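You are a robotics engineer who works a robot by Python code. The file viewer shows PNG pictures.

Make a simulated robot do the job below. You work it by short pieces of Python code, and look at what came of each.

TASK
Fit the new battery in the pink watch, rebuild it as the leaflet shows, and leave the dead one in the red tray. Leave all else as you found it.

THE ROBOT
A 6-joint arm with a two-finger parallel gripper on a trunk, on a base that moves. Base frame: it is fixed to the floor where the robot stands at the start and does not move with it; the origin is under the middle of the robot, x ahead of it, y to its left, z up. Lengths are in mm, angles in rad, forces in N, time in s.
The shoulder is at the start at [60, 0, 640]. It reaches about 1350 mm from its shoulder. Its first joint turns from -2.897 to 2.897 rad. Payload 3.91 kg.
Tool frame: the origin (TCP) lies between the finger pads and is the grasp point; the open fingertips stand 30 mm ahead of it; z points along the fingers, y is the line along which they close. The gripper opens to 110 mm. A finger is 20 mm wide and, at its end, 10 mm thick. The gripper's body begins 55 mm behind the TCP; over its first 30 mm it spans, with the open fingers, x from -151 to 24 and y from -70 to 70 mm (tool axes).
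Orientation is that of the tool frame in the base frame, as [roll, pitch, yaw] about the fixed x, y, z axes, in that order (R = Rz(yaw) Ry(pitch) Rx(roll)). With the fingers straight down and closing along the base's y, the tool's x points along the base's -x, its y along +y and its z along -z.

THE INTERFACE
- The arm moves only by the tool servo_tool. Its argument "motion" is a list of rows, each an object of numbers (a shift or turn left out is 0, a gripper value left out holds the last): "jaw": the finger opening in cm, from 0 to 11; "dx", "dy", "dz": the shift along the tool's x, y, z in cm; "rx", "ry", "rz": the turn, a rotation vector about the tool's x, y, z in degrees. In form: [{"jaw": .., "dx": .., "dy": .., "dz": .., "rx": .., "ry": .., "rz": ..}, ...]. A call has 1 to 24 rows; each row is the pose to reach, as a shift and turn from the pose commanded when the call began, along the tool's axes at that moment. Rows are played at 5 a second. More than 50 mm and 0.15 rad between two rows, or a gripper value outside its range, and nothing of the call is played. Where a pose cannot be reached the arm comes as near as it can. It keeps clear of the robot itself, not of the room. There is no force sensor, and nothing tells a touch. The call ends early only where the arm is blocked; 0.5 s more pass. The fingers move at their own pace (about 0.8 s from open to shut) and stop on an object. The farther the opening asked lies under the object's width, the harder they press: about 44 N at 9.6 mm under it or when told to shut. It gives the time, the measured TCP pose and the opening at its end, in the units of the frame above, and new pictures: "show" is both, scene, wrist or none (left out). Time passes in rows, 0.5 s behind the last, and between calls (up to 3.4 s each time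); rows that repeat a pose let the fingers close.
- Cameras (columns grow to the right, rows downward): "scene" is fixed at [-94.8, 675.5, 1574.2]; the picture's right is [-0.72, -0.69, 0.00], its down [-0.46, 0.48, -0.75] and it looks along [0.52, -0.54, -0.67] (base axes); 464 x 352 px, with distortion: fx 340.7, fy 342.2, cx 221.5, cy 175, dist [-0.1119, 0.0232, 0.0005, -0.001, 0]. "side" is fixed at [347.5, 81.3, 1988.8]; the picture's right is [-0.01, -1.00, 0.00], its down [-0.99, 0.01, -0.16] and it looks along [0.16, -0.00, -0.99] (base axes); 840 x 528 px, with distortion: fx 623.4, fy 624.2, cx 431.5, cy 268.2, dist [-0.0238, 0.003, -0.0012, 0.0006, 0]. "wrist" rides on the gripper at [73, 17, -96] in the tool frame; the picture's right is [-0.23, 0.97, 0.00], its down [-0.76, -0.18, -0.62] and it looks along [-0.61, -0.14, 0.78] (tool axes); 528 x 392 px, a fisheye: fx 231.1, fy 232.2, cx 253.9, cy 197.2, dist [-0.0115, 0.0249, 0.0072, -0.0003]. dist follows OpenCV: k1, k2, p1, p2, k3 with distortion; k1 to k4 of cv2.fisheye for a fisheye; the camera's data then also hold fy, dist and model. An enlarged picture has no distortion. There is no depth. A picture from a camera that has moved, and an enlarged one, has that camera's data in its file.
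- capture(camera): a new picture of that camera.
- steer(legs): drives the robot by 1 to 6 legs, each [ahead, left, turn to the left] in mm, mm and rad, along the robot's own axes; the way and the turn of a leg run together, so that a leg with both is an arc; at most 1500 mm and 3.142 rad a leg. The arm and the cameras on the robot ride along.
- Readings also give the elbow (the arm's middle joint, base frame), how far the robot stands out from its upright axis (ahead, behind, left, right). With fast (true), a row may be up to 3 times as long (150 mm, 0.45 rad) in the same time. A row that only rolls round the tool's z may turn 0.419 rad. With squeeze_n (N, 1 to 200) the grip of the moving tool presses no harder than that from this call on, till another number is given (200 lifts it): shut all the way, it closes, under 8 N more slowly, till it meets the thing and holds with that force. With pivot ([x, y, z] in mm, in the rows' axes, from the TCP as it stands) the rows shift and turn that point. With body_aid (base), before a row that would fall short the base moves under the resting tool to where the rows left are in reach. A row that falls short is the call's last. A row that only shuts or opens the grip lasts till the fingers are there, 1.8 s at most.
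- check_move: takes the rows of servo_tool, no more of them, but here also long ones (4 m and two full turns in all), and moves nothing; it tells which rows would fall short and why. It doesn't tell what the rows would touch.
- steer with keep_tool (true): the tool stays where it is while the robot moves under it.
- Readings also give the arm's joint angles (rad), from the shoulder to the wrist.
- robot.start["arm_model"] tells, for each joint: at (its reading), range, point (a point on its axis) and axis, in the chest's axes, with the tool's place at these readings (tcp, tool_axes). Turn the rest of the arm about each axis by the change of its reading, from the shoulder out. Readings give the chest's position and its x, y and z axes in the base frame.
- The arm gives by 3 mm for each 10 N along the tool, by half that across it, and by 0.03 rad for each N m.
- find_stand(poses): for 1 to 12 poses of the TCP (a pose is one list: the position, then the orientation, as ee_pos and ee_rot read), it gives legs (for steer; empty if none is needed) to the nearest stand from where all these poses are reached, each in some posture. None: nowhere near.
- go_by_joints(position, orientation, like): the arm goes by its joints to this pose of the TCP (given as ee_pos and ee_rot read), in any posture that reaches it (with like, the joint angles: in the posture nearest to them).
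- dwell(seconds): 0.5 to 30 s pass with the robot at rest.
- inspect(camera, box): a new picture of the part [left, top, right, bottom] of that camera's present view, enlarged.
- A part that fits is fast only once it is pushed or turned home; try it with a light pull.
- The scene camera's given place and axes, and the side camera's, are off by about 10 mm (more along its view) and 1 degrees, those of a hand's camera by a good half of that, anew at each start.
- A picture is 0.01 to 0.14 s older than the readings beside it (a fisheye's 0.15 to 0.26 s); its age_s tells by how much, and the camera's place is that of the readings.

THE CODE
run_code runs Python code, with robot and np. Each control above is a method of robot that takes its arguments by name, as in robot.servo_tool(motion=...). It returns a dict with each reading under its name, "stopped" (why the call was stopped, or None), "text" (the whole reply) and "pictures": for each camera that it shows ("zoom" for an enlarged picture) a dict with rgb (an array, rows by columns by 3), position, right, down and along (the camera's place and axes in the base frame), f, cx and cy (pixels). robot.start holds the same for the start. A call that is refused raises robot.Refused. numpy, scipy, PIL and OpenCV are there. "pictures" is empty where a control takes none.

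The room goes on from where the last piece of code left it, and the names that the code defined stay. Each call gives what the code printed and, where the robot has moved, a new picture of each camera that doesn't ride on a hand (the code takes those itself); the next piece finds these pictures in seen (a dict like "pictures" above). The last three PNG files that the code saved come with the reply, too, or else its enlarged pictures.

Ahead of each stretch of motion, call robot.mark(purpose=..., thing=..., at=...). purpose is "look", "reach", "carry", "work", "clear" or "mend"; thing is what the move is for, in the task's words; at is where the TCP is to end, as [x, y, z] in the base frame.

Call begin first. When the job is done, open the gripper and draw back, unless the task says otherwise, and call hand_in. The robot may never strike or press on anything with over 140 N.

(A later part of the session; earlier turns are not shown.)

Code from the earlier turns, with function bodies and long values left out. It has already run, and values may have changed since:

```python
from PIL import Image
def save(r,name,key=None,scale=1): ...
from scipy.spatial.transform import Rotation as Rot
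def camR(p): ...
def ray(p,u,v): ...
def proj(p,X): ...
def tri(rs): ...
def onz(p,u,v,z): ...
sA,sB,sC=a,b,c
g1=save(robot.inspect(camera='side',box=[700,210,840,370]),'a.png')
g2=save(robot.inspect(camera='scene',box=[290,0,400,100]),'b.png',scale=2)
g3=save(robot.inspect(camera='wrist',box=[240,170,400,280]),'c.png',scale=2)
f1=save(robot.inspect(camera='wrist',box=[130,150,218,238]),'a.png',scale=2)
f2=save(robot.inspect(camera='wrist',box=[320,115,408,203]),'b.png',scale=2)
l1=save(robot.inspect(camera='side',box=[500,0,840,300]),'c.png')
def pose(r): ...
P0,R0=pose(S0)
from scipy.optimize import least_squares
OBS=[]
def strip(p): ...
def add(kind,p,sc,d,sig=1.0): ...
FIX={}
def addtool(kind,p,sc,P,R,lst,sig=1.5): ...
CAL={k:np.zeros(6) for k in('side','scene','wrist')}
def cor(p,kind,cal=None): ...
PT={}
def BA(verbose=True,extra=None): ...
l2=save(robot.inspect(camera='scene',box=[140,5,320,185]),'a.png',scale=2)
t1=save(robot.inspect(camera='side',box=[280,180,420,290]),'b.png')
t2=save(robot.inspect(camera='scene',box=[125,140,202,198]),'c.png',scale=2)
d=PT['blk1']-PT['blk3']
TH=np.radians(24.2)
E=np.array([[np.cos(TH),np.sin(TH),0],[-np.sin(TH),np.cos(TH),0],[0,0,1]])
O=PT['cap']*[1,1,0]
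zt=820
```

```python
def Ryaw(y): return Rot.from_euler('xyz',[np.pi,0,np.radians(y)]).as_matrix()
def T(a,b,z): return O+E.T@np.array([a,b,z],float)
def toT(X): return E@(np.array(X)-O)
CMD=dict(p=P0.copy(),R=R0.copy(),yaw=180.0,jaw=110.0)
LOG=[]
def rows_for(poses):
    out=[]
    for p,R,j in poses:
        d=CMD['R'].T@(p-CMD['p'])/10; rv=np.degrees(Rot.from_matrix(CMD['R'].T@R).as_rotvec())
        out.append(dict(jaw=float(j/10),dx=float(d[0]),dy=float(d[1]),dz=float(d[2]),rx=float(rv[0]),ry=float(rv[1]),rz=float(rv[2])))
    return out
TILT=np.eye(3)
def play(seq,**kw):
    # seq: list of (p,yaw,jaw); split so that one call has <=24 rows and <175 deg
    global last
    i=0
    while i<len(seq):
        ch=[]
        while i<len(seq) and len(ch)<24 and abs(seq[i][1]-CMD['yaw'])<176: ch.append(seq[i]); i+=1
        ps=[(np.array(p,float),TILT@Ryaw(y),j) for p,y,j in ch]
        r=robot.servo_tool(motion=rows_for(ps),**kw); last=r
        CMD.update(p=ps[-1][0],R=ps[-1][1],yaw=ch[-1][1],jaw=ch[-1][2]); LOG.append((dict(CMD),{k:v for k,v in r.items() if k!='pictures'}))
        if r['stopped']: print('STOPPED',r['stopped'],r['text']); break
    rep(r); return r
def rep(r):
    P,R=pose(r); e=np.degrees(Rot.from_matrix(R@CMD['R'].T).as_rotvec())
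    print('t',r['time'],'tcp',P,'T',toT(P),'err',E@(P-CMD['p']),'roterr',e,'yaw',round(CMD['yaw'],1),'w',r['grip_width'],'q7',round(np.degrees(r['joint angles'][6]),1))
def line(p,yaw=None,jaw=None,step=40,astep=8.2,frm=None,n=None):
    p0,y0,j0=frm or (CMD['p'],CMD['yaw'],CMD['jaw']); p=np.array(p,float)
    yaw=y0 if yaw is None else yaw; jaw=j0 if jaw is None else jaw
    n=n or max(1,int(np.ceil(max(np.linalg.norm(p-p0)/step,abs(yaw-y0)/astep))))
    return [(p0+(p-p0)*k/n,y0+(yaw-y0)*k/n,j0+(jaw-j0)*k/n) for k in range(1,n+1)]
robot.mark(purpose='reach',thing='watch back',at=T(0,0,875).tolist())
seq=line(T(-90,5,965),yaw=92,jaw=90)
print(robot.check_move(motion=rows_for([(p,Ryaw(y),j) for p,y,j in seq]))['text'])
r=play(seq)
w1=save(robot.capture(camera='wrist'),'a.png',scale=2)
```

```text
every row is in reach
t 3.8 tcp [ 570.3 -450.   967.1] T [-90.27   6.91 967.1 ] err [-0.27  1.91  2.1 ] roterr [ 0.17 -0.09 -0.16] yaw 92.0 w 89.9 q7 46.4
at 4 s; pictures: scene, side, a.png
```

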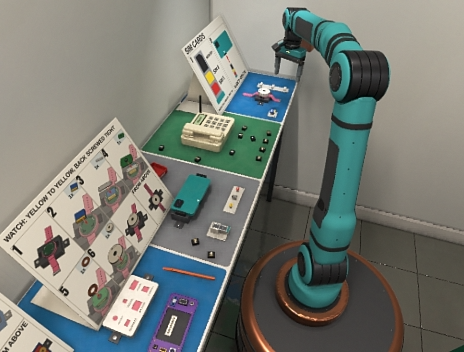

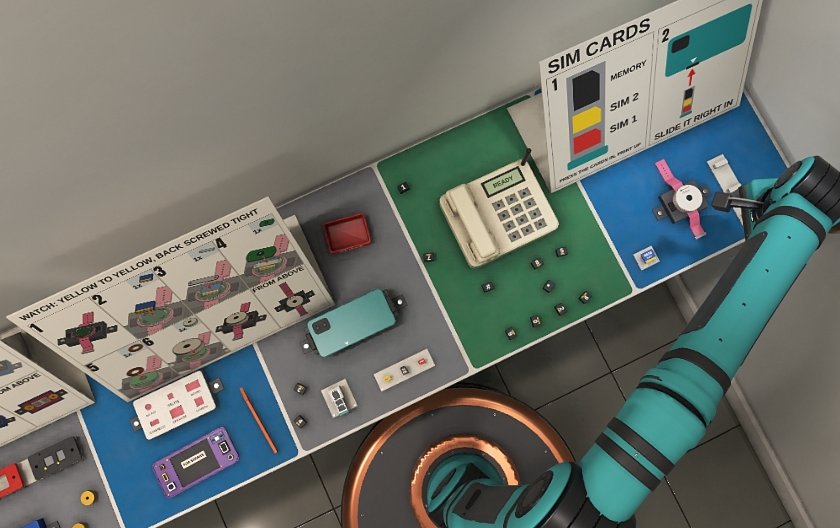

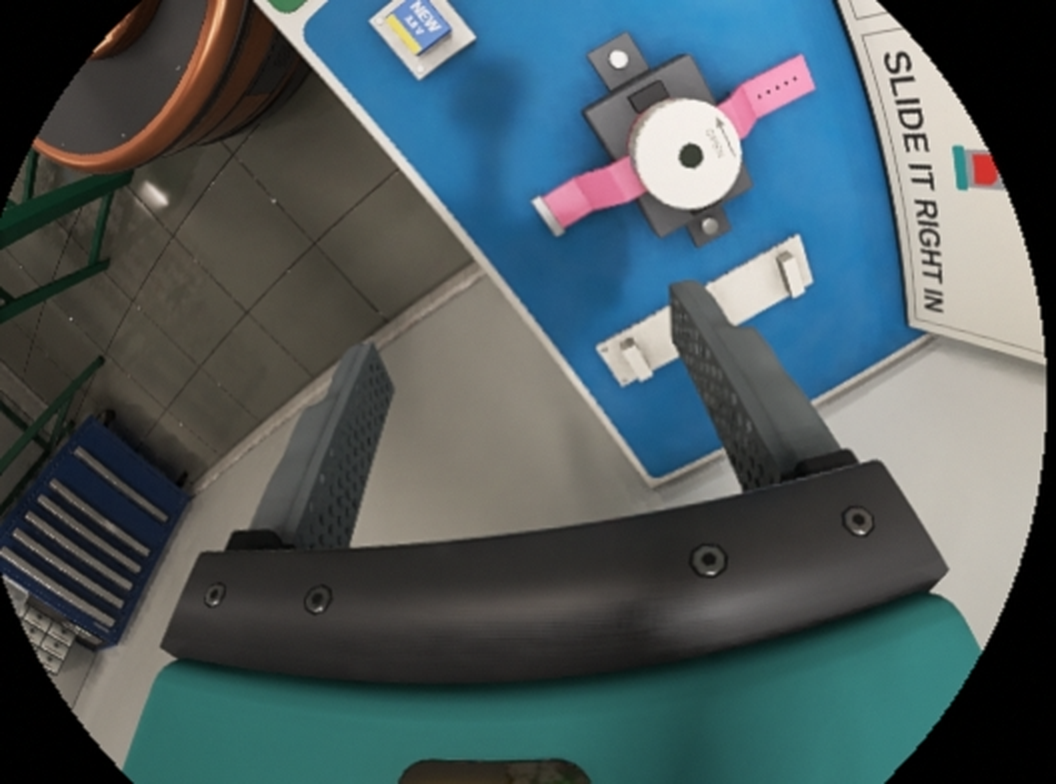

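```python
P1,R1=pose(last)
u1=save(robot.inspect(camera='wrist',box=[260,5,415,135]),'a.png',scale=2)
u2=save(robot.inspect(camera='wrist',box=[285,105,420,205]),'b.png',scale=2)
u3=save(robot.inspect(camera='wrist',box=[168,0,256,66]),'c.png',scale=2)
for nm,p in (('u1',u1),('u2',u2),('u3',u3)):
    print(nm,strip(p))
    for n in PT:
        q=proj(cor(p,'wrist'),PT[n])*2
        if (q>0).all() and (q<1056).all(): print('  ',n,q)
```

```text
u1 {'position': array([ 584.8, -378.4, 1064. ]), 'right': array([ 0.98, -0.19,  0.  ]), 'down': array([-0.15, -0.77,  0.62]), 'along': array([-0.12, -0.61, -0.78]), 'f': 477.7, 'cx': -13.1, 'cy': 650.6, 'age_s': 0.248}
   blk1 [ 681.82 1006.58]
   boltL [263.81 418.74]
   boltR [448.72 899.89]
   buckle [ 60.92 902.89]
   cap [423.83 712.7 ]
   hole1 [818.6  371.61]
   hole5 [669.17 475.72]
u2 {'position': array([ 584.8, -378.4, 1064. ]), 'right': array([ 0.98, -0.19,  0.  ]), 'down': array([-0.15, -0.77,  0.62]), 'along': array([-0.12, -0.61, -0.78]), 'f': 662.8, 'cx': -89.9, 'cy': 421.0, 'age_s': 0.248}
   blk1 [802.56 433.21]
   blk2 [477.87 599.45]
   blk3 [203.69 740.02]
   boltR [479.15 285.19]
   cap [444.6   25.47]
   scr1 [103.62 700.17]
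   scr2 [164.28 789.08]
u3 {'position': array([ 584.8, -378.4, 1064. ]), 'right': array([ 0.98, -0.19,  0.  ]), 'down': array([-0.15, -0.77,  0.62]), 'along': array([-0.12, -0.61, -0.78]), 'f': 944.7, 'cx': 505.0, 'cy': 1127.4, 'age_s': 0.248}
   bat [520.51 232.34]
   bs1 [297.2  180.38]
   bs2 [559.92 594.16]
at 4 s; pictures: a.png, b.png, c.png
```

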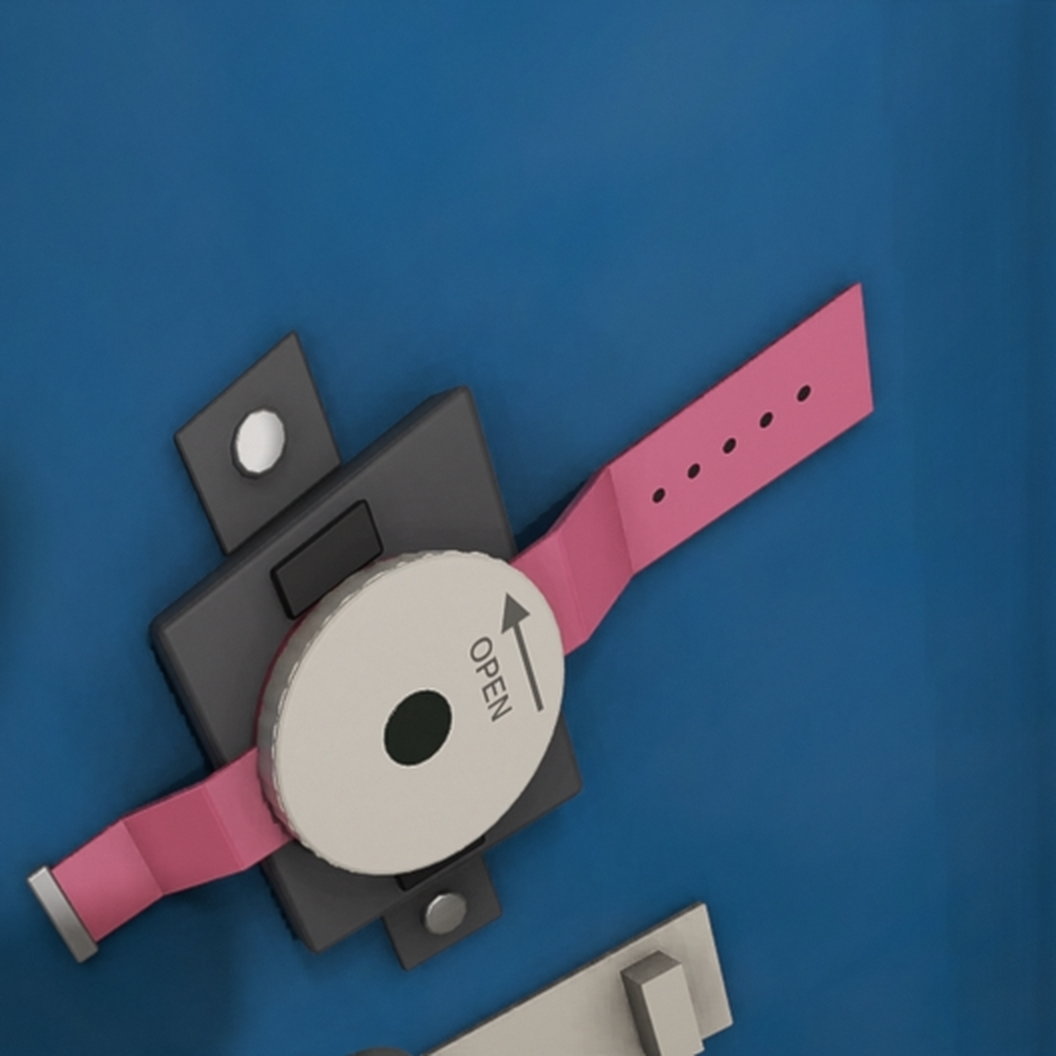

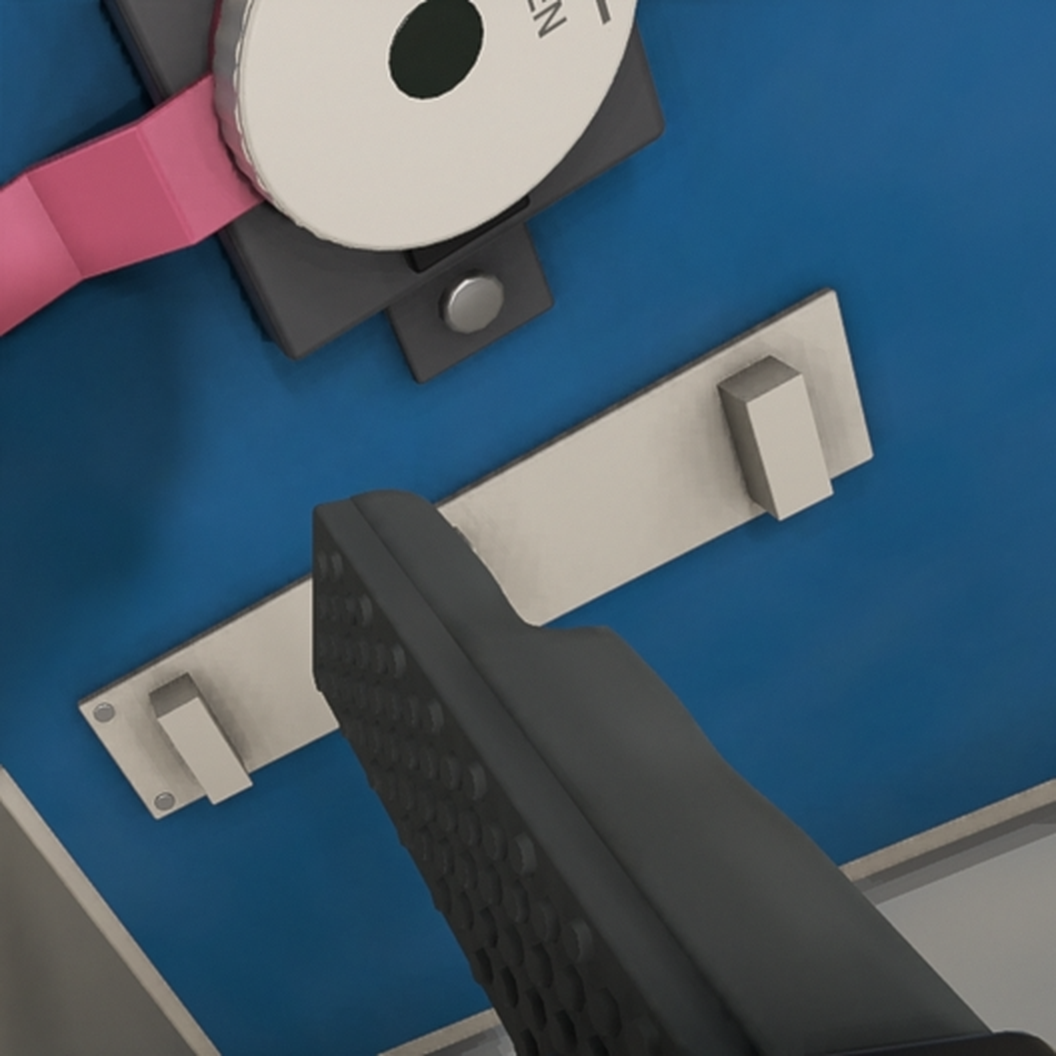

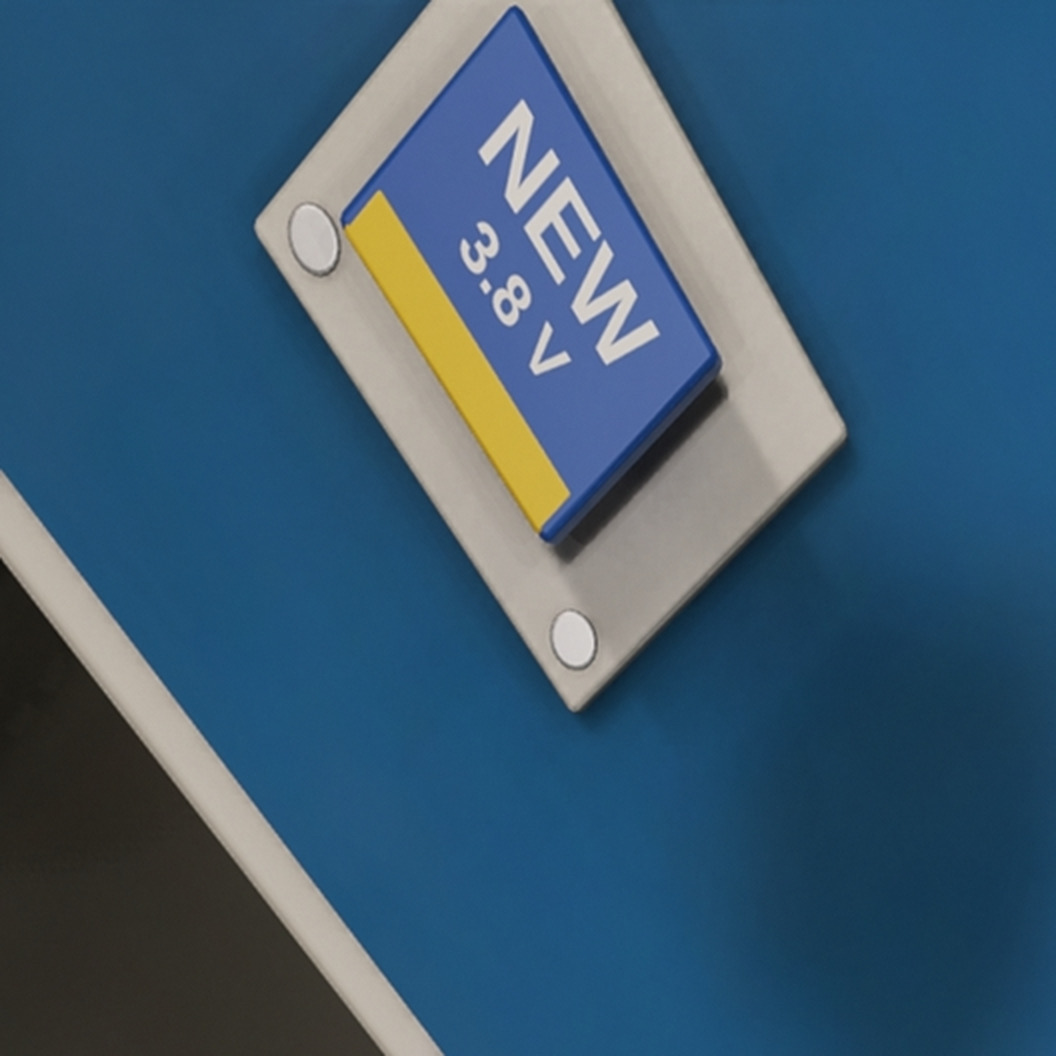

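```python
add('wrist',u1,2,dict(cap=(418,728),boltL=(261,441),boltR=(446,913),hole1=(803.5,393),hole5=(658.5,495.5),buckle=(61,914)),1.0)
add('wrist',u2,2,dict(blk1=(791,447),blk3=(205,752),scr1=(104,712),scr2=(164.5,801.5)),1.0)
add('wrist',u3,2,dict(bs1=(314,238),bs2=(574,639),bat=(531,290)),2.0)
BA()
robot.mark(purpose='reach',thing='watch back',at=(PT['cap']+[0,0,20]).tolist())
tgt=PT['cap']+[0,0,62]
seq=line(tgt,yaw=5,jaw=72)
print(robot.check_move(motion=rows_for([(p,Ryaw(y),j) for p,y,j in seq]))['text'])
```

```text
side [ 5.22 -3.63  5.35  0.07  0.4   0.74]
scene [-4.16  1.7   3.2  -1.03  1.62 -0.36]
wrist [-1.11 -3.2   9.1   0.01 -0.69 -0.43]
ant [ 730.19 -113.15  922.84] +- [2.25 1.87 3.43]
bat [ 548.19 -343.15  834.25] +- [0.59 0.55 1.06]
blk1 [ 726.96 -499.43  832.44] +- [0.94 0.91 1.79]
blk2 [ 676.49 -521.12  833.64] +- [0.72 0.99 1.8 ]
blk3 [ 626.68 -543.61  833.43] +- [0.48 0.97 1.66]
boltL [ 634.18 -376.02  822.07] +- [0.6  0.47 1.34]
boltR [ 674.75 -467.23  823.48] +- [0.66 0.6  1.57]
bs1 [ 528.87 -334.26  821.15] +- [0.65 0.6  1.04]
bs2 [ 541.82 -363.57  821.01] +- [0.57 0.51 1.13]
buckle [ 587.29 -451.19  821.51] +- [0.41 0.4  1.21]
cap [ 654.56 -421.62  853.82] +- [0.59 0.47 1.3 ]
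hole1 [ 729.28 -388.55  820.07] +- [0.93 0.64 1.42]
hole5 [ 707.37 -398.3   820.02] +- [0.84 0.6  1.46]
key1 [695.03 116.06 825.49] +- [2.23 2.48 2.98]
key5 [ 562.16 -179.63  830.38] +- [1.63 1.83 3.45]
key7 [558.34  70.32 825.67] +- [1.84 2.3  2.67]
key8 [ 542.93 -134.63  826.83] +- [1.67 1.89 3.44]
scr1 [ 608.86 -537.92  822.21] +- [0.38 0.57 1.24]
scr2 [ 620.26 -563.41  822.11] +- [0.42 0.65 1.27]
simBL [ 674.   -165.93  836.94] +- [1.94 1.86 3.63]
simBR [ 850.73 -558.27  815.47] +- [2.64 3.01 4.68]
simTL [ 816.64 -107.18 1081.69] +- [2.84 1.99 3.18]
trayFR [642.38 193.36 832.29] +- [2.31 2.81 3.09]
trayNR [587.5  179.93 835.08] +- [2.18 2.76 2.99]
wTR [ 611.01  309.86 1078.26] +- [2.86 3.21 3.55]
rms 0.31200581106644043 []
every row is in reach
at 4 s; pictures: scene, side
```

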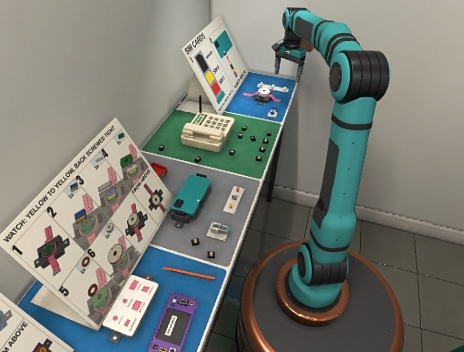

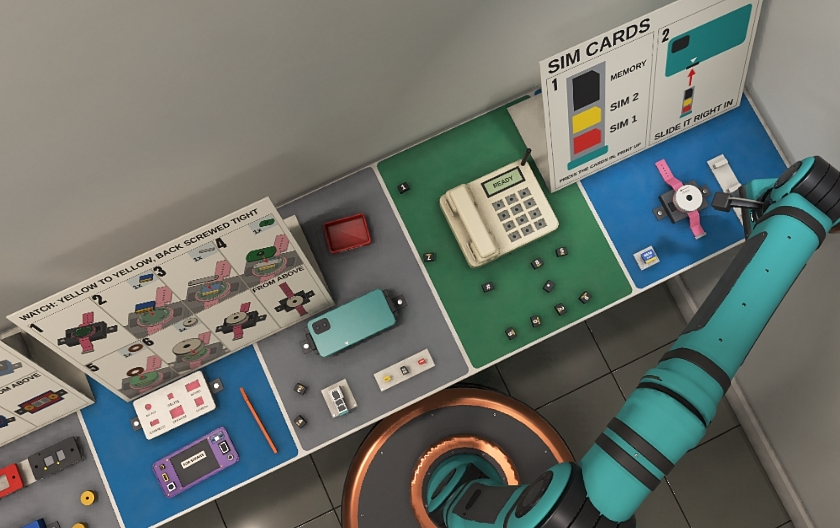

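```python
off=P1-CMD['p']
r=play(line(tgt-off,yaw=5,jaw=72))
P2,R2=pose(r)
w2=robot.capture(camera='wrist')['pictures']['wrist']
def zoomat(cam,pic,X,half=44,name='a.png',scale=2,hv=None):
    u,v=proj(cor(pic,cam),X); W,H=(pic['rgb'].shape[1],pic['rgb'].shape[0]); hv=hv or half
    u=min(max(u,half),W-half); v=min(max(v,hv),H-hv)
    return save(robot.inspect(camera=cam,box=[int(u-half),int(v-hv),int(u+half),int(v+hv)]),name,scale=scale)
def pred(p,kind,sc=2):
    H,W=p['rgb'].shape[:2]
    for n in PT:
        q=proj(cor(p,kind),PT[n])*sc
        if (q>0).all() and q[0]<W*sc and q[1]<H*sc: print('  ',n,q)
Image.fromarray(w2['rgb']).resize((1056,784),Image.LANCZOS).save('a.png')
v1=zoomat('wrist',w2,PT['cap']-[0,0,10],half=85,name='b.png'); pred(v1,'wrist')
v2=save(robot.inspect(camera='scene',box=[228,55,305,113]),'c.png',scale=2)
```

```text
t 6.7 tcp [ 654.6 -423.   917.4] T [ -2.31  -3.02 917.4 ] err [-0.81  0.64  3.68] roterr [0.13 0.24 0.16] yaw 5.0 w 71.9 q7 139.4
   boltL [274.8  693.53]
   boltR [820.11 370.6 ]
   buckle [719.74 863.45]
   cap [521.08 633.81]
   hole5 [297.83 180.58]
at 7 s; pictures: scene, side, a.png, b.png, c.png
```

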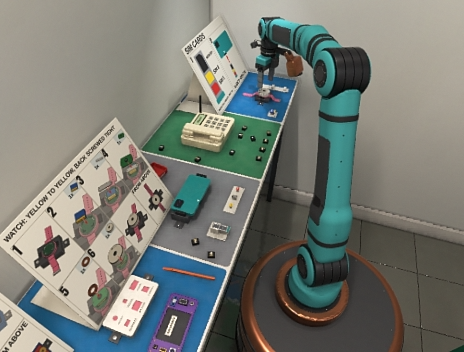

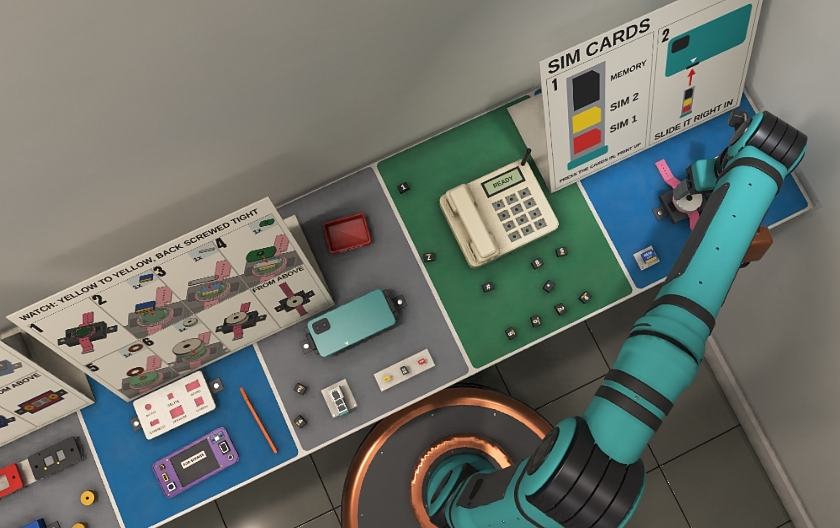

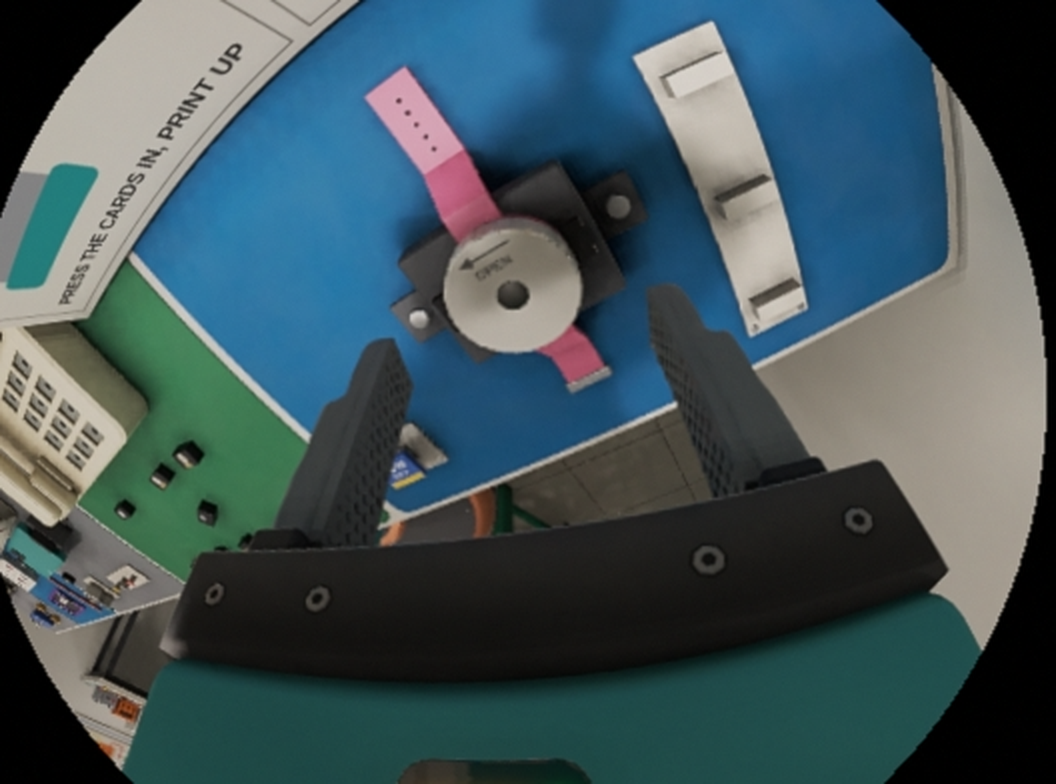

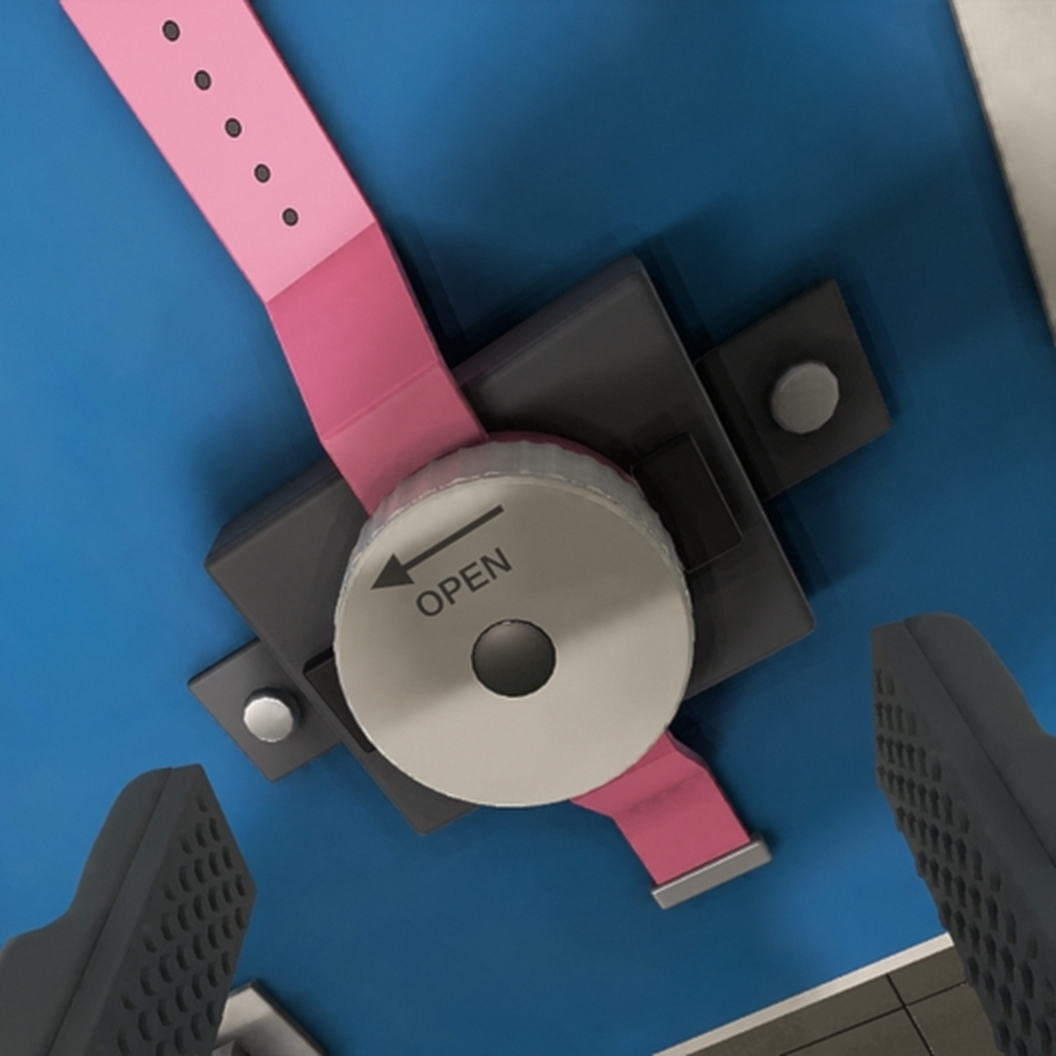

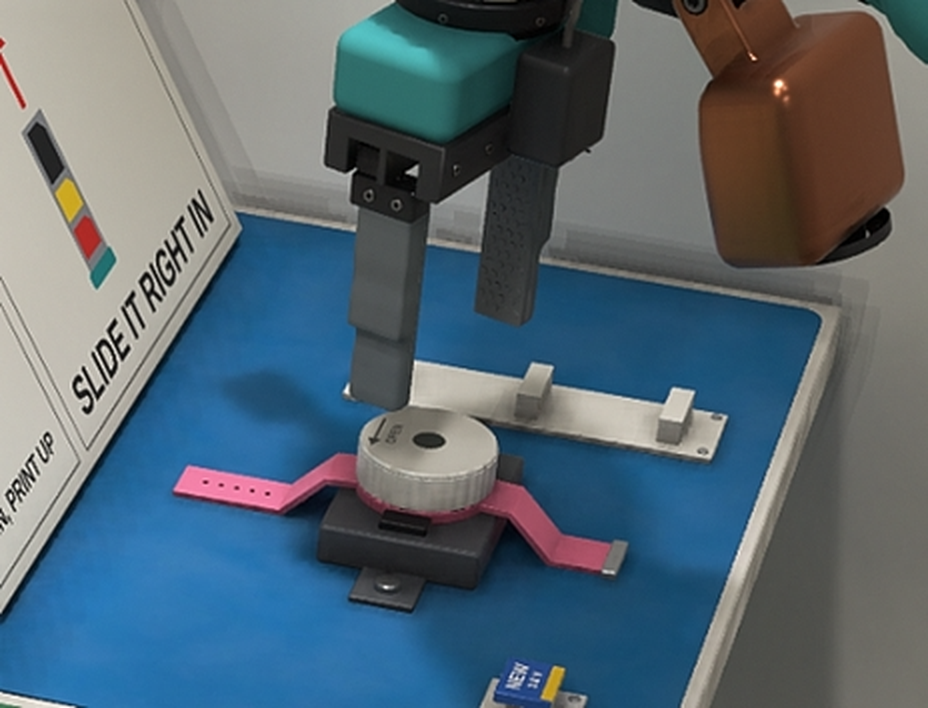

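```python
v3=save(robot.inspect(camera='wrist',box=[300,0,440,180]),'a.png',scale=2); pred(v3,'wrist')
v4=save(robot.inspect(camera='wrist',box=[165,160,253,248]),'b.png',scale=2)
v5=save(robot.inspect(camera='wrist',box=[290,120,378,208]),'c.png',scale=2)
for nm,p in (('v4',v4),('v5',v5)):
    for t in ([10,36,30],[-10,36,30],[10,-36,30],[-10,-36,30]): print(nm,t,proj(cor(p,'wrist'),P2+R2@t)*2)
print(last['text'])
```

```text
blk1 [246.84 625.13]
   blk2 [289.33 835.9 ]
   blk3 [319.54 977.76]
   boltR [100.38 859.01]
   scr1 [ 276.12 1007.85]
   scr2 [354.13 973.45]
v4 [10, 36, 30] [1828.68 -202.33]
v4 [-10, 36, 30] [1847.69  146.  ]
v4 [10, -36, 30] [421.74  85.38]
v4 [-10, -36, 30] [555.13 383.82]
v5 [10, 36, 30] [313.2  337.04]
v5 [-10, 36, 30] [329.93 643.54]
v5 [10, -36, 30] [-924.75  590.2 ]
v5 [-10, -36, 30] [-807.38  852.8 ]
time: 6.7
ee_pos: [654.6, -423.0, 917.4]
ee_rot: [-3.139, 0.004, 0.09]
grip_width: 71.9
joint angles: [0.618, 0.234, 0.0, 1.567, 0.0, 1.34, 2.433]
elbow: [213.1, -106.2, 1206.6]
joints allow a turn about the tool's z of: [0.524, -5.411]
robot x, y, heading: [-0.1, -0.7, 0.006]
stands out: [757.0, 305.0, 305.0, 487.0]
chest position: [61.7, -1.5, 638.8]
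chest axes: [[1.0, 0.0, -0.0036], [0.0, 1.0, 0.0019], [0.0036, -0.0019, 1.0]]
at 7 s; pictures: a.png, b.png, c.png
```

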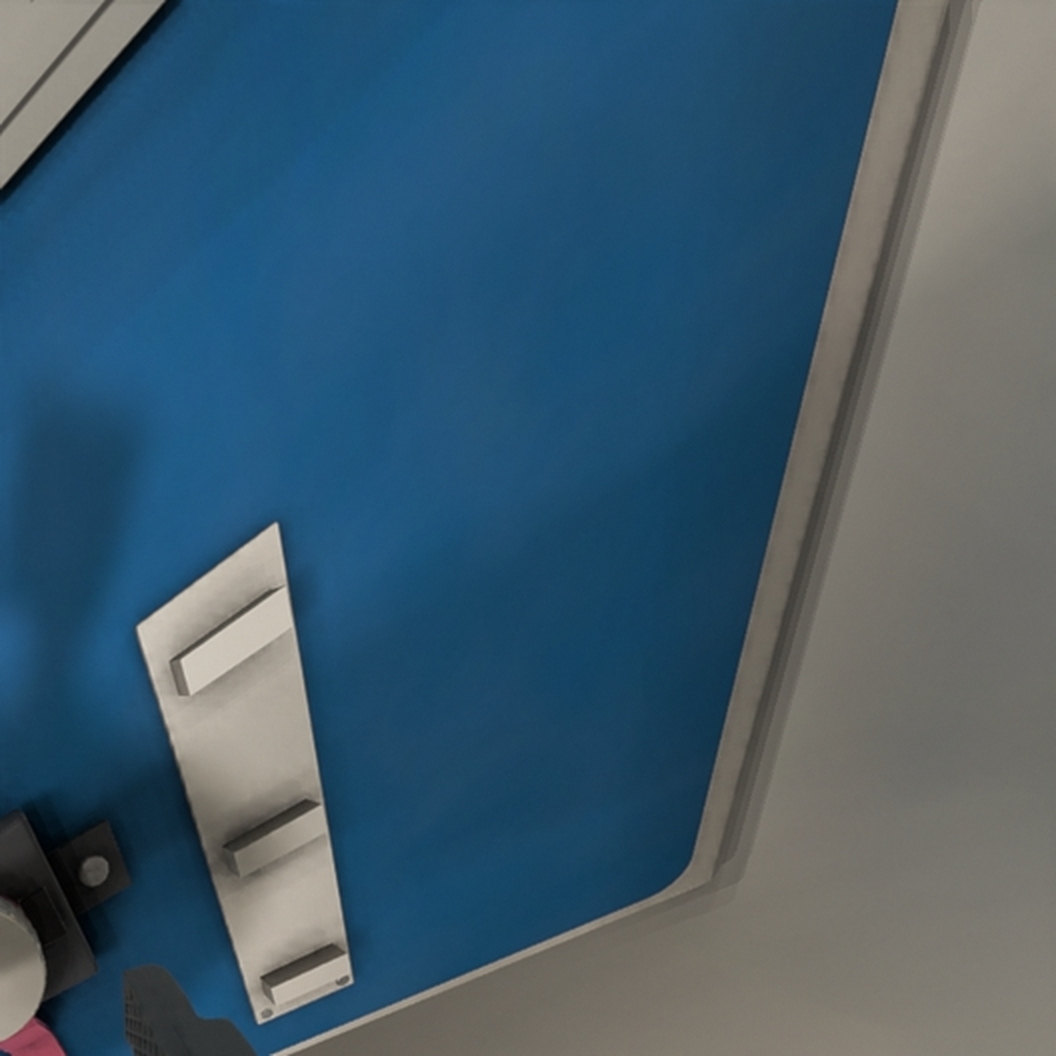

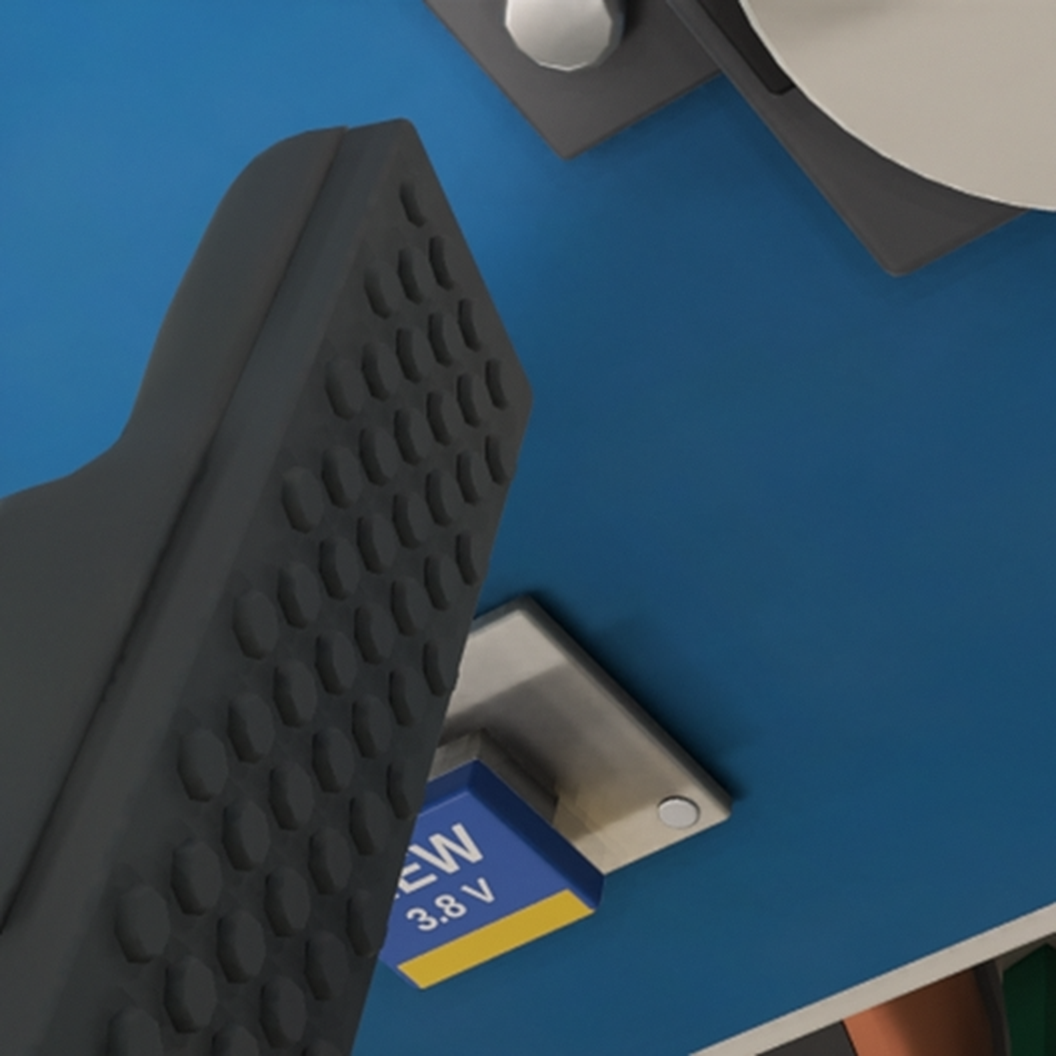

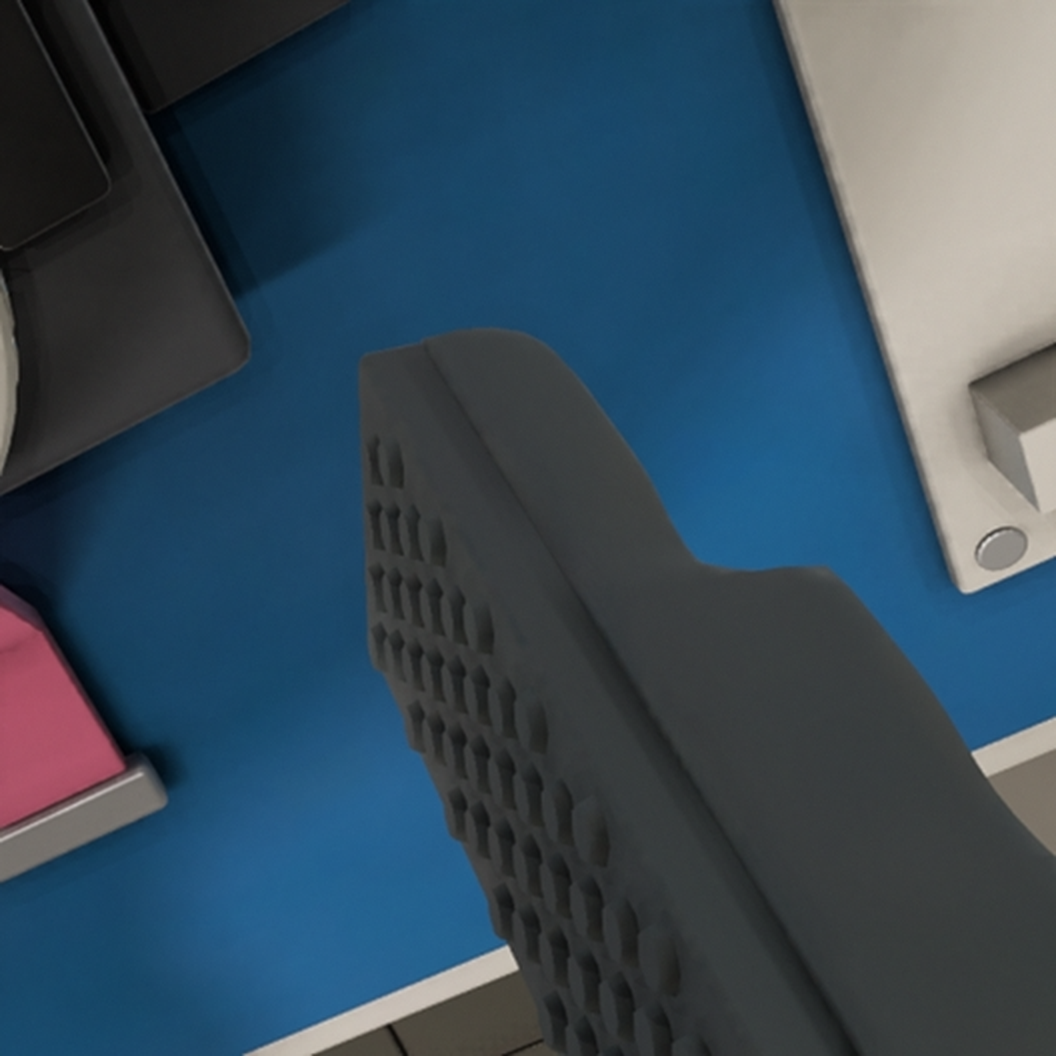

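```python
from scipy.sparse import lil_matrix
ST={}  # station -> dict(P,R (reading), cp,cR (commanded))
def station(name,r,cmd=True):
    P,R=pose(r); ST[name]=dict(P=P,R=R,cp=CMD['p'].copy() if cmd else None,cR=CMD['R'].copy(),w=r['grip_width'],x=np.zeros(6))
ST['s0']=dict(P=P0,R=R0,cp=P0.copy(),cR=R0.copy(),w=110,x=np.zeros(6))
ST['s1']=dict(P=P1,R=R1,cp=LOG[0][0]['p'],cR=LOG[0][0]['R'],w=90,x=np.zeros(6))
ST['s2']=dict(P=P2,R=R2,cp=LOG[1][0]['p'],cR=LOG[1][0]['R'],w=72,x=np.zeros(6))
HEp=np.mean([R.T@(p['position']-P) for p,P,R in((g3,P0,R0),(u1,P1,R1),(v1,P2,R2))],0)
HER=Rot.from_matrix([R.T@camR(p) for p,P,R in((g3,P0,R0),(u1,P1,R1),(v1,P2,R2))]).mean().as_matrix()
print(HEp,[R.T@(p['position']-P) for p,P,R in((g3,P0,R0),(u1,P1,R1),(v1,P2,R2))])
OB=[]
def ob(kind,p,sc,d,sig=1.0,st=None):
    for n,(u,v) in d.items(): OB.append(dict(k=kind,p=strip(p),uv=np.array([(u+.5)/sc-.5,(v+.5)/sc-.5]),n=n,s=sig,st=st))
for k,p,u,v,n,s in OBS:
    if n in FIX: continue
    st=None
    if k=='wrist': st='s0' if np.allclose(p['position'],g3['position']) else 's1'
    OB.append(dict(k=k,p=p,uv=np.array([u,v]),n=n,s=s,st=st))
# finger corners: ('F',sx,sy,dy)
ob('wrist',f1,2,{('F',1,-1,0):(561,317),('F',-1,-1,0):(694,568)},1.5,'s0')
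ob('wrist',f2,2,{('F',1,1,0):(316,398),('F',-1,1,0):(301,657)},1.5,'s0')
ob('wrist',u2,2,{('F',1,1,0):(313,507),('F',-1,1,0):(313,680)},1.5,'s1')
ob('wrist',v4,2,{('F',1,-1,0):(409,117),('F',-1,-1,0):(534,394)},1.5,'s2')
ob('wrist',v5,2,{('F',1,1,0):(359,357),('F',-1,1,0):(368,657)},1.5,'s2')
ob('side',g1,1,{('F',0,1,7):(437,397)},3,'s0')
ob('scene',g2,2,{('F',0,1,7):(314,603),('F',0,-1,0):(416,536)},1.5,'s0')
ob('scene',v2,2,{('F',0,1,0):(500,321),('F',0,-1,7):(379,403)},1.5,'s2')
ob('wrist',v1,2,dict(cap=(513.5,658),boltL=(268,717),boltR=(806,398),hole1=(171,31),hole5=(290.5,217),buckle=(713,879)),0.7,'s2')
ob('wrist',v3,2,dict(blk1=(240,639),blk2=(282,845),blk3=(311,982),scr1=(266.5,1014),scr2=(343,981)),0.8,'s2')
ob('wrist',v4,2,dict(bs2=(678,813)),1.0,'s2')
ob('wrist',v5,2,dict(scr1=(1002,549)),1.0,'s2')
PAR=dict(side=CAL['side'].copy(),scene=CAL['scene'].copy(),he=CAL['wrist'].copy(),fin=np.array([2.,10.,30.]),off=np.zeros(6))
def rv(d): return Rot.from_rotvec(np.radians(d)).as_matrix()
def stpose(s,x=None):
    x=s['x'] if x is None else x
    return s['P']+x[:3],rv(x[3:])@s['R']
def wcam(P,R,he=None):
    he=PAR['he'] if he is None else he
    return P+R@(HEp+HER@he[:3]),R@HER@rv(he[3:])
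def wpic(p,st):
    P,R=stpose(ST[st]) if isinstance(st,str) else st
    c,Rc=wcam(P,R); q=dict(p); q['position']=c; q['right'],q['down'],q['along']=Rc.T; return q
SIG=dict(rp=0.7,rr=0.15,cp=0.8,cr=0.2)
def BA2(show=None,extra=None):
    cnt={}
    for o in OB:
        if isinstance(o['n'],str): cnt.setdefault(o['n'],set()).add((o['k'],o['st']))
    names=[n for n in cnt if len(cnt[n])>1]
    obs=[o for o in OB if not isinstance(o['n'],str) or o['n'] in names]
    for n in names:
        if n not in PT: PT[n]=tri([ray(wpic(o['p'],o['st']) if o['k']=='wrist' else cor(o['p'],o['k']),*o['uv']) for o in obs if o['n']==n])[0]
    sts=[s for s in ST if any(o['st']==s for o in obs)]
    x0=np.concatenate([PAR['side'],PAR['scene'],PAR['he'],PAR['fin'],PAR['off']]+[ST[s]['x'] for s in sts]+[PT[n] for n in names])
    ns=27+6*len(sts); ni={n:i for i,n in enumerate(names)}
    keys=sorted({(o['k'],o['st'] if o['k']=='wrist' else None) for o in obs},key=str); ki=np.array([keys.index((o['k'],o['st'] if o['k']=='wrist' else None)) for o in obs])
    F=np.array([o['p']['f'] for o in obs]);C=np.array([[o['p']['cx'],o['p']['cy']] for o in obs]);UV=np.array([o['uv'] for o in obs]);S=np.array([o['s'] for o in obs])
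    pi=np.array([ni.get(o['n'],0) for o in obs]); fo=[(i,o) for i,o in enumerate(obs) if not isinstance(o['n'],str)]
    nom={'side':strip(sA),'scene':strip(sB)}
    def res(x):
        cal=dict(side=x[:6],scene=x[6:12]); he=x[12:18]; fin=x[18:21]; of=x[21:27]
        r=[x[:18]/np.array([10,10,15,1,1,1]*2+[6,6,9,.6,.6,.6]),(fin-[1.5,10,30])/[2,.5,.5],of/[2,2,2,.3,.3,.3]]
        sp={}
        for i,s in enumerate(sts):
            xs=x[27+6*i:33+6*i]; d=ST[s]; sp[s]=stpose(d,xs)
            r.append(xs/([SIG['rp']]*3+[SIG['rr']]*3))
            if d['cp'] is not None:
                r.append((sp[s][0]-d['cp']-of[:3])/SIG['cp']); r.append((np.degrees(Rot.from_matrix(sp[s][1]@d['cR'].T).as_rotvec())-of[3:])/SIG['cr'])
        cs=[];Rs=[]
        for k,s in keys:
            if k=='wrist': c,Rc=wcam(*sp[s],he)
            else: q=cor(nom[k],k,cal); c,Rc=q['position'],camR(q)
            cs.append(c);Rs.append(Rc)
        pts=x[ns:].reshape(-1,3); X=pts[pi].copy()
        for i,o in fo:
            _,sx,sy,dy=o['n']; P,R=sp[o['st']]; X[i]=P+R@np.array([sx*fin[1],sy*(ST[o['st']]['w']/2+fin[0]+dy),fin[2]])
        c=np.einsum('nji,nj->ni',np.array(Rs)[ki],X-np.array(cs)[ki])
        e=((C+F[:,None]*c[:,:2]/c[:,2:]-UV)/S[:,None]).ravel()
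        if extra: r.append(extra({n:pts[i] for n,i in ni.items()}))
        return np.concatenate([e]+r)
    s=least_squares(res,x0,loss='soft_l1',f_scale=2,x_scale='jac'); x=s.x
    PAR.update(side=x[:6],scene=x[6:12],he=x[12:18],fin=x[18:21],off=x[21:27]); CAL.update(side=x[:6],scene=x[6:12],wrist=x[12:18])
    for i,n in enumerate(sts): ST[n]['x']=x[27+6*i:33+6*i]
    for n,i in ni.items(): PT[n]=x[ns+3*i:ns+3*i+3]
    sd=np.sqrt(np.diag(np.linalg.inv(s.jac.T@s.jac)))
    for k in PAR: print(k,PAR[k])
    print('he sd',sd[12:21])
    for n in sts[-6:]:
        d=ST[n]; print(n,'true-read',d['x'],'true-cmd',None if d['cp'] is None else stpose(d)[0]-d['cp'])
    for n in (show or names):
        if n in ni: print(n,toT(PT[n]),sd[ns+3*ni[n]:ns+3*ni[n]+3])
    e=s.fun[:2*len(obs)].reshape(-1,2); print('rms',np.sqrt((e**2).mean()),[(o['k'],o['st'],o['n'],q.round(1).tolist()) for o,q in zip(obs,e) if np.abs(q).max()>2])
def level(pt):
    return np.array([pt['boltL'][2]-pt['boltR'][2],pt['scr1'][2]-pt['scr2'][2],pt['bs1'][2]-pt['bs2'][2],pt['bs1'][2]-pt['scr1'][2],pt['hole1'][2]-pt['hole5'][2],pt['blk1'][2]-pt['blk3'][2],pt['blk1'][2]-pt['blk2'][2]])/0.15
MAIN=['cap','boltL','boltR','hole1','hole5','buckle','blk1','blk2','blk3','scr1','scr2','bs1','bs2','bat']
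BA2(MAIN,level)
```

```text
[ 72.62  16.18 -96.4 ] [array([ 74.32,  15.64, -96.92]), array([ 71.39,  16.95, -96.66]), array([ 72.16,  15.94, -95.63])]
side [ -5.24   1.96 -10.73   0.26   0.46   0.6 ]
scene [ -5.8    1.8  -14.86  -1.12   1.47  -0.29]
he [-2.93 -3.04  1.7   0.07 -0.36 -0.42]
fin [ 2.97 10.1  30.  ]
off [-0.62  0.48  1.76  0.08  0.   -0.04]
he sd [0.46 0.49 1.1  0.14 0.14 0.09 0.4  0.11 0.5 ]
s0 true-read [-0.61 -0.15  1.21  0.01 -0.   -0.03] true-cmd [-0.61 -0.15  1.21]
s1 true-read [ 0.47 -1.56 -0.28 -0.05 -0.04 -0.03] true-cmd [-0.56  0.07  1.82]
s2 true-read [ 0.2   1.65 -1.11  0.01 -0.09 -0.07] true-cmd [-0.8   1.9   2.57]
cap [  0.27   1.01 856.5 ] [0.61 0.77 0.99]
boltL [  0.21  52.   825.38] [0.62 0.83 1.03]
boltR [  0.12 -49.69 825.43] [0.67 0.77 1.03]
hole1 [ 82.99   1.02 823.01] [0.82 0.9  1.07]
hole5 [ 58.73   1.02 823.  ] [0.75 0.86 1.07]
buckle [-74.25   1.36 823.84] [0.57 0.73 1.05]
blk1 [  35.7  -102.29  833.71] [0.85 0.86 1.1 ]
blk2 [ -20.45 -101.84  833.74] [0.73 0.85 1.11]
blk3 [ -75.94 -101.77  833.73] [0.65 0.85 1.11]
scr1 [-89.85 -87.83 823.83] [0.6  0.75 1.02]
scr2 [ -89.99 -116.29  823.83] [0.66 0.82 1.02]
bs1 [-79.75 133.89 823.85] [0.67 0.92 1.02]
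bs2 [-79.97 101.59 823.88] [0.62 0.84 1.02]
bat [-65.62 117.76 837.09] [0.64 0.89 1.1 ]
rms 1.0911079949321545 [('wrist', 's0', ('F', 1, -1, 0), [-3.6, 1.2]), ('wrist', 's0', ('F', -1, -1, 0), [-2.8, 0.5]), ('wrist', 's1', ('F', 1, 1, 0), [2.2, -0.9]), ('wrist', 's1', ('F', -1, 1, 0), [2.0, -1.1]), ('wrist', 's2', ('F', 1, -1, 0), [4.6, -1.2]), ('wrist', 's2', ('F', -1, -1, 0), [5.0, 0.7]), ('wrist', 's2', ('F', 1, 1, 0), [-7.2, 1.0]), ('wrist', 's2', ('F', -1, 1, 0), [-5.9, -2.3]), ('scene', 's2', ('F', 0, -1, 7), [-1.4, 2.4])]
at 7 s; pictures: none, as the robot has not moved
```

```python
rr=robot.capture(camera='wrist'); print({k:v for k,v in rr.items() if k!='pictures'}); print(strip(rr['pictures']['wrist']))
fo=[o for o in OB if o['k']=='wrist' and not isinstance(o['n'],str)]
def fres(x,pri=True):
    c,Rc=wcam(np.zeros(3),np.eye(3),x[:6]); r=[]
    for o in fo:
        _,sx,sy,dy=o['n']; X=np.array([sx*x[7],sy*(ST[o['st']]['w']/2+x[6]),30]); q=Rc.T@(X-c); p=o['p']
        r+=list(np.array([p['cx'],p['cy']])+p['f']*q[:2]/q[2]-o['uv'])
    return np.array(r+list(x[:6]/[6,6,9,.6,.6,.6]))
s=least_squares(fres,[0,0,5,0,0,0,1,10]); print(s.x,wcam(np.zeros(3),np.eye(3),s.x[:6])[0]); print(s.fun[:-6].reshape(-1,2)); print(np.sqrt(np.diag(np.linalg.inv(s.jac.T@s.jac))))
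for p in (f1,f2,u2,v4,v5): print(p['f'],p['cx'],p['cy'])
```

```text
{'stopped': None, 'text': 'taken', 'taken': ''}
{'position': array([ 728.3, -432.6, 1012.7]), 'right': array([-0.14, -0.99, -0.  ]), 'down': array([-0.77,  0.11,  0.63]), 'along': array([-0.62,  0.09, -0.78]), 'f': 231.1, 'cx': 253.9, 'cy': 197.2, 'fy': 232.2, 'dist': array([-0.01,  0.02,  0.01, -0.  ]), 'model': 'fisheye', 'age_s': 0.243}
[ -2.97  -1.66 -10.17   0.05  -0.46  -0.54   7.16  10.94] [  80.73   15.01 -103.32]
[[-0.64  0.2 ]
 [ 0.1  -0.55]
 [-1.52  1.21]
 [-1.02  3.19]
 [ 4.87 -1.05]
 [ 4.43 -1.2 ]
 [-0.17 -0.88]
 [ 0.79  1.86]
 [-2.15  0.58]
 [-1.11 -3.91]]
[0.86 1.14 0.8  0.42 0.28 0.09 0.26 0.09]
1178.9 712.4 282.7
989.9 -291.8 466.7
662.8 -89.9 421.0
1291.4 532.7 222.6
1136.3 -179.2 453.4
at 7 s; pictures: none, as the robot has not moved
```

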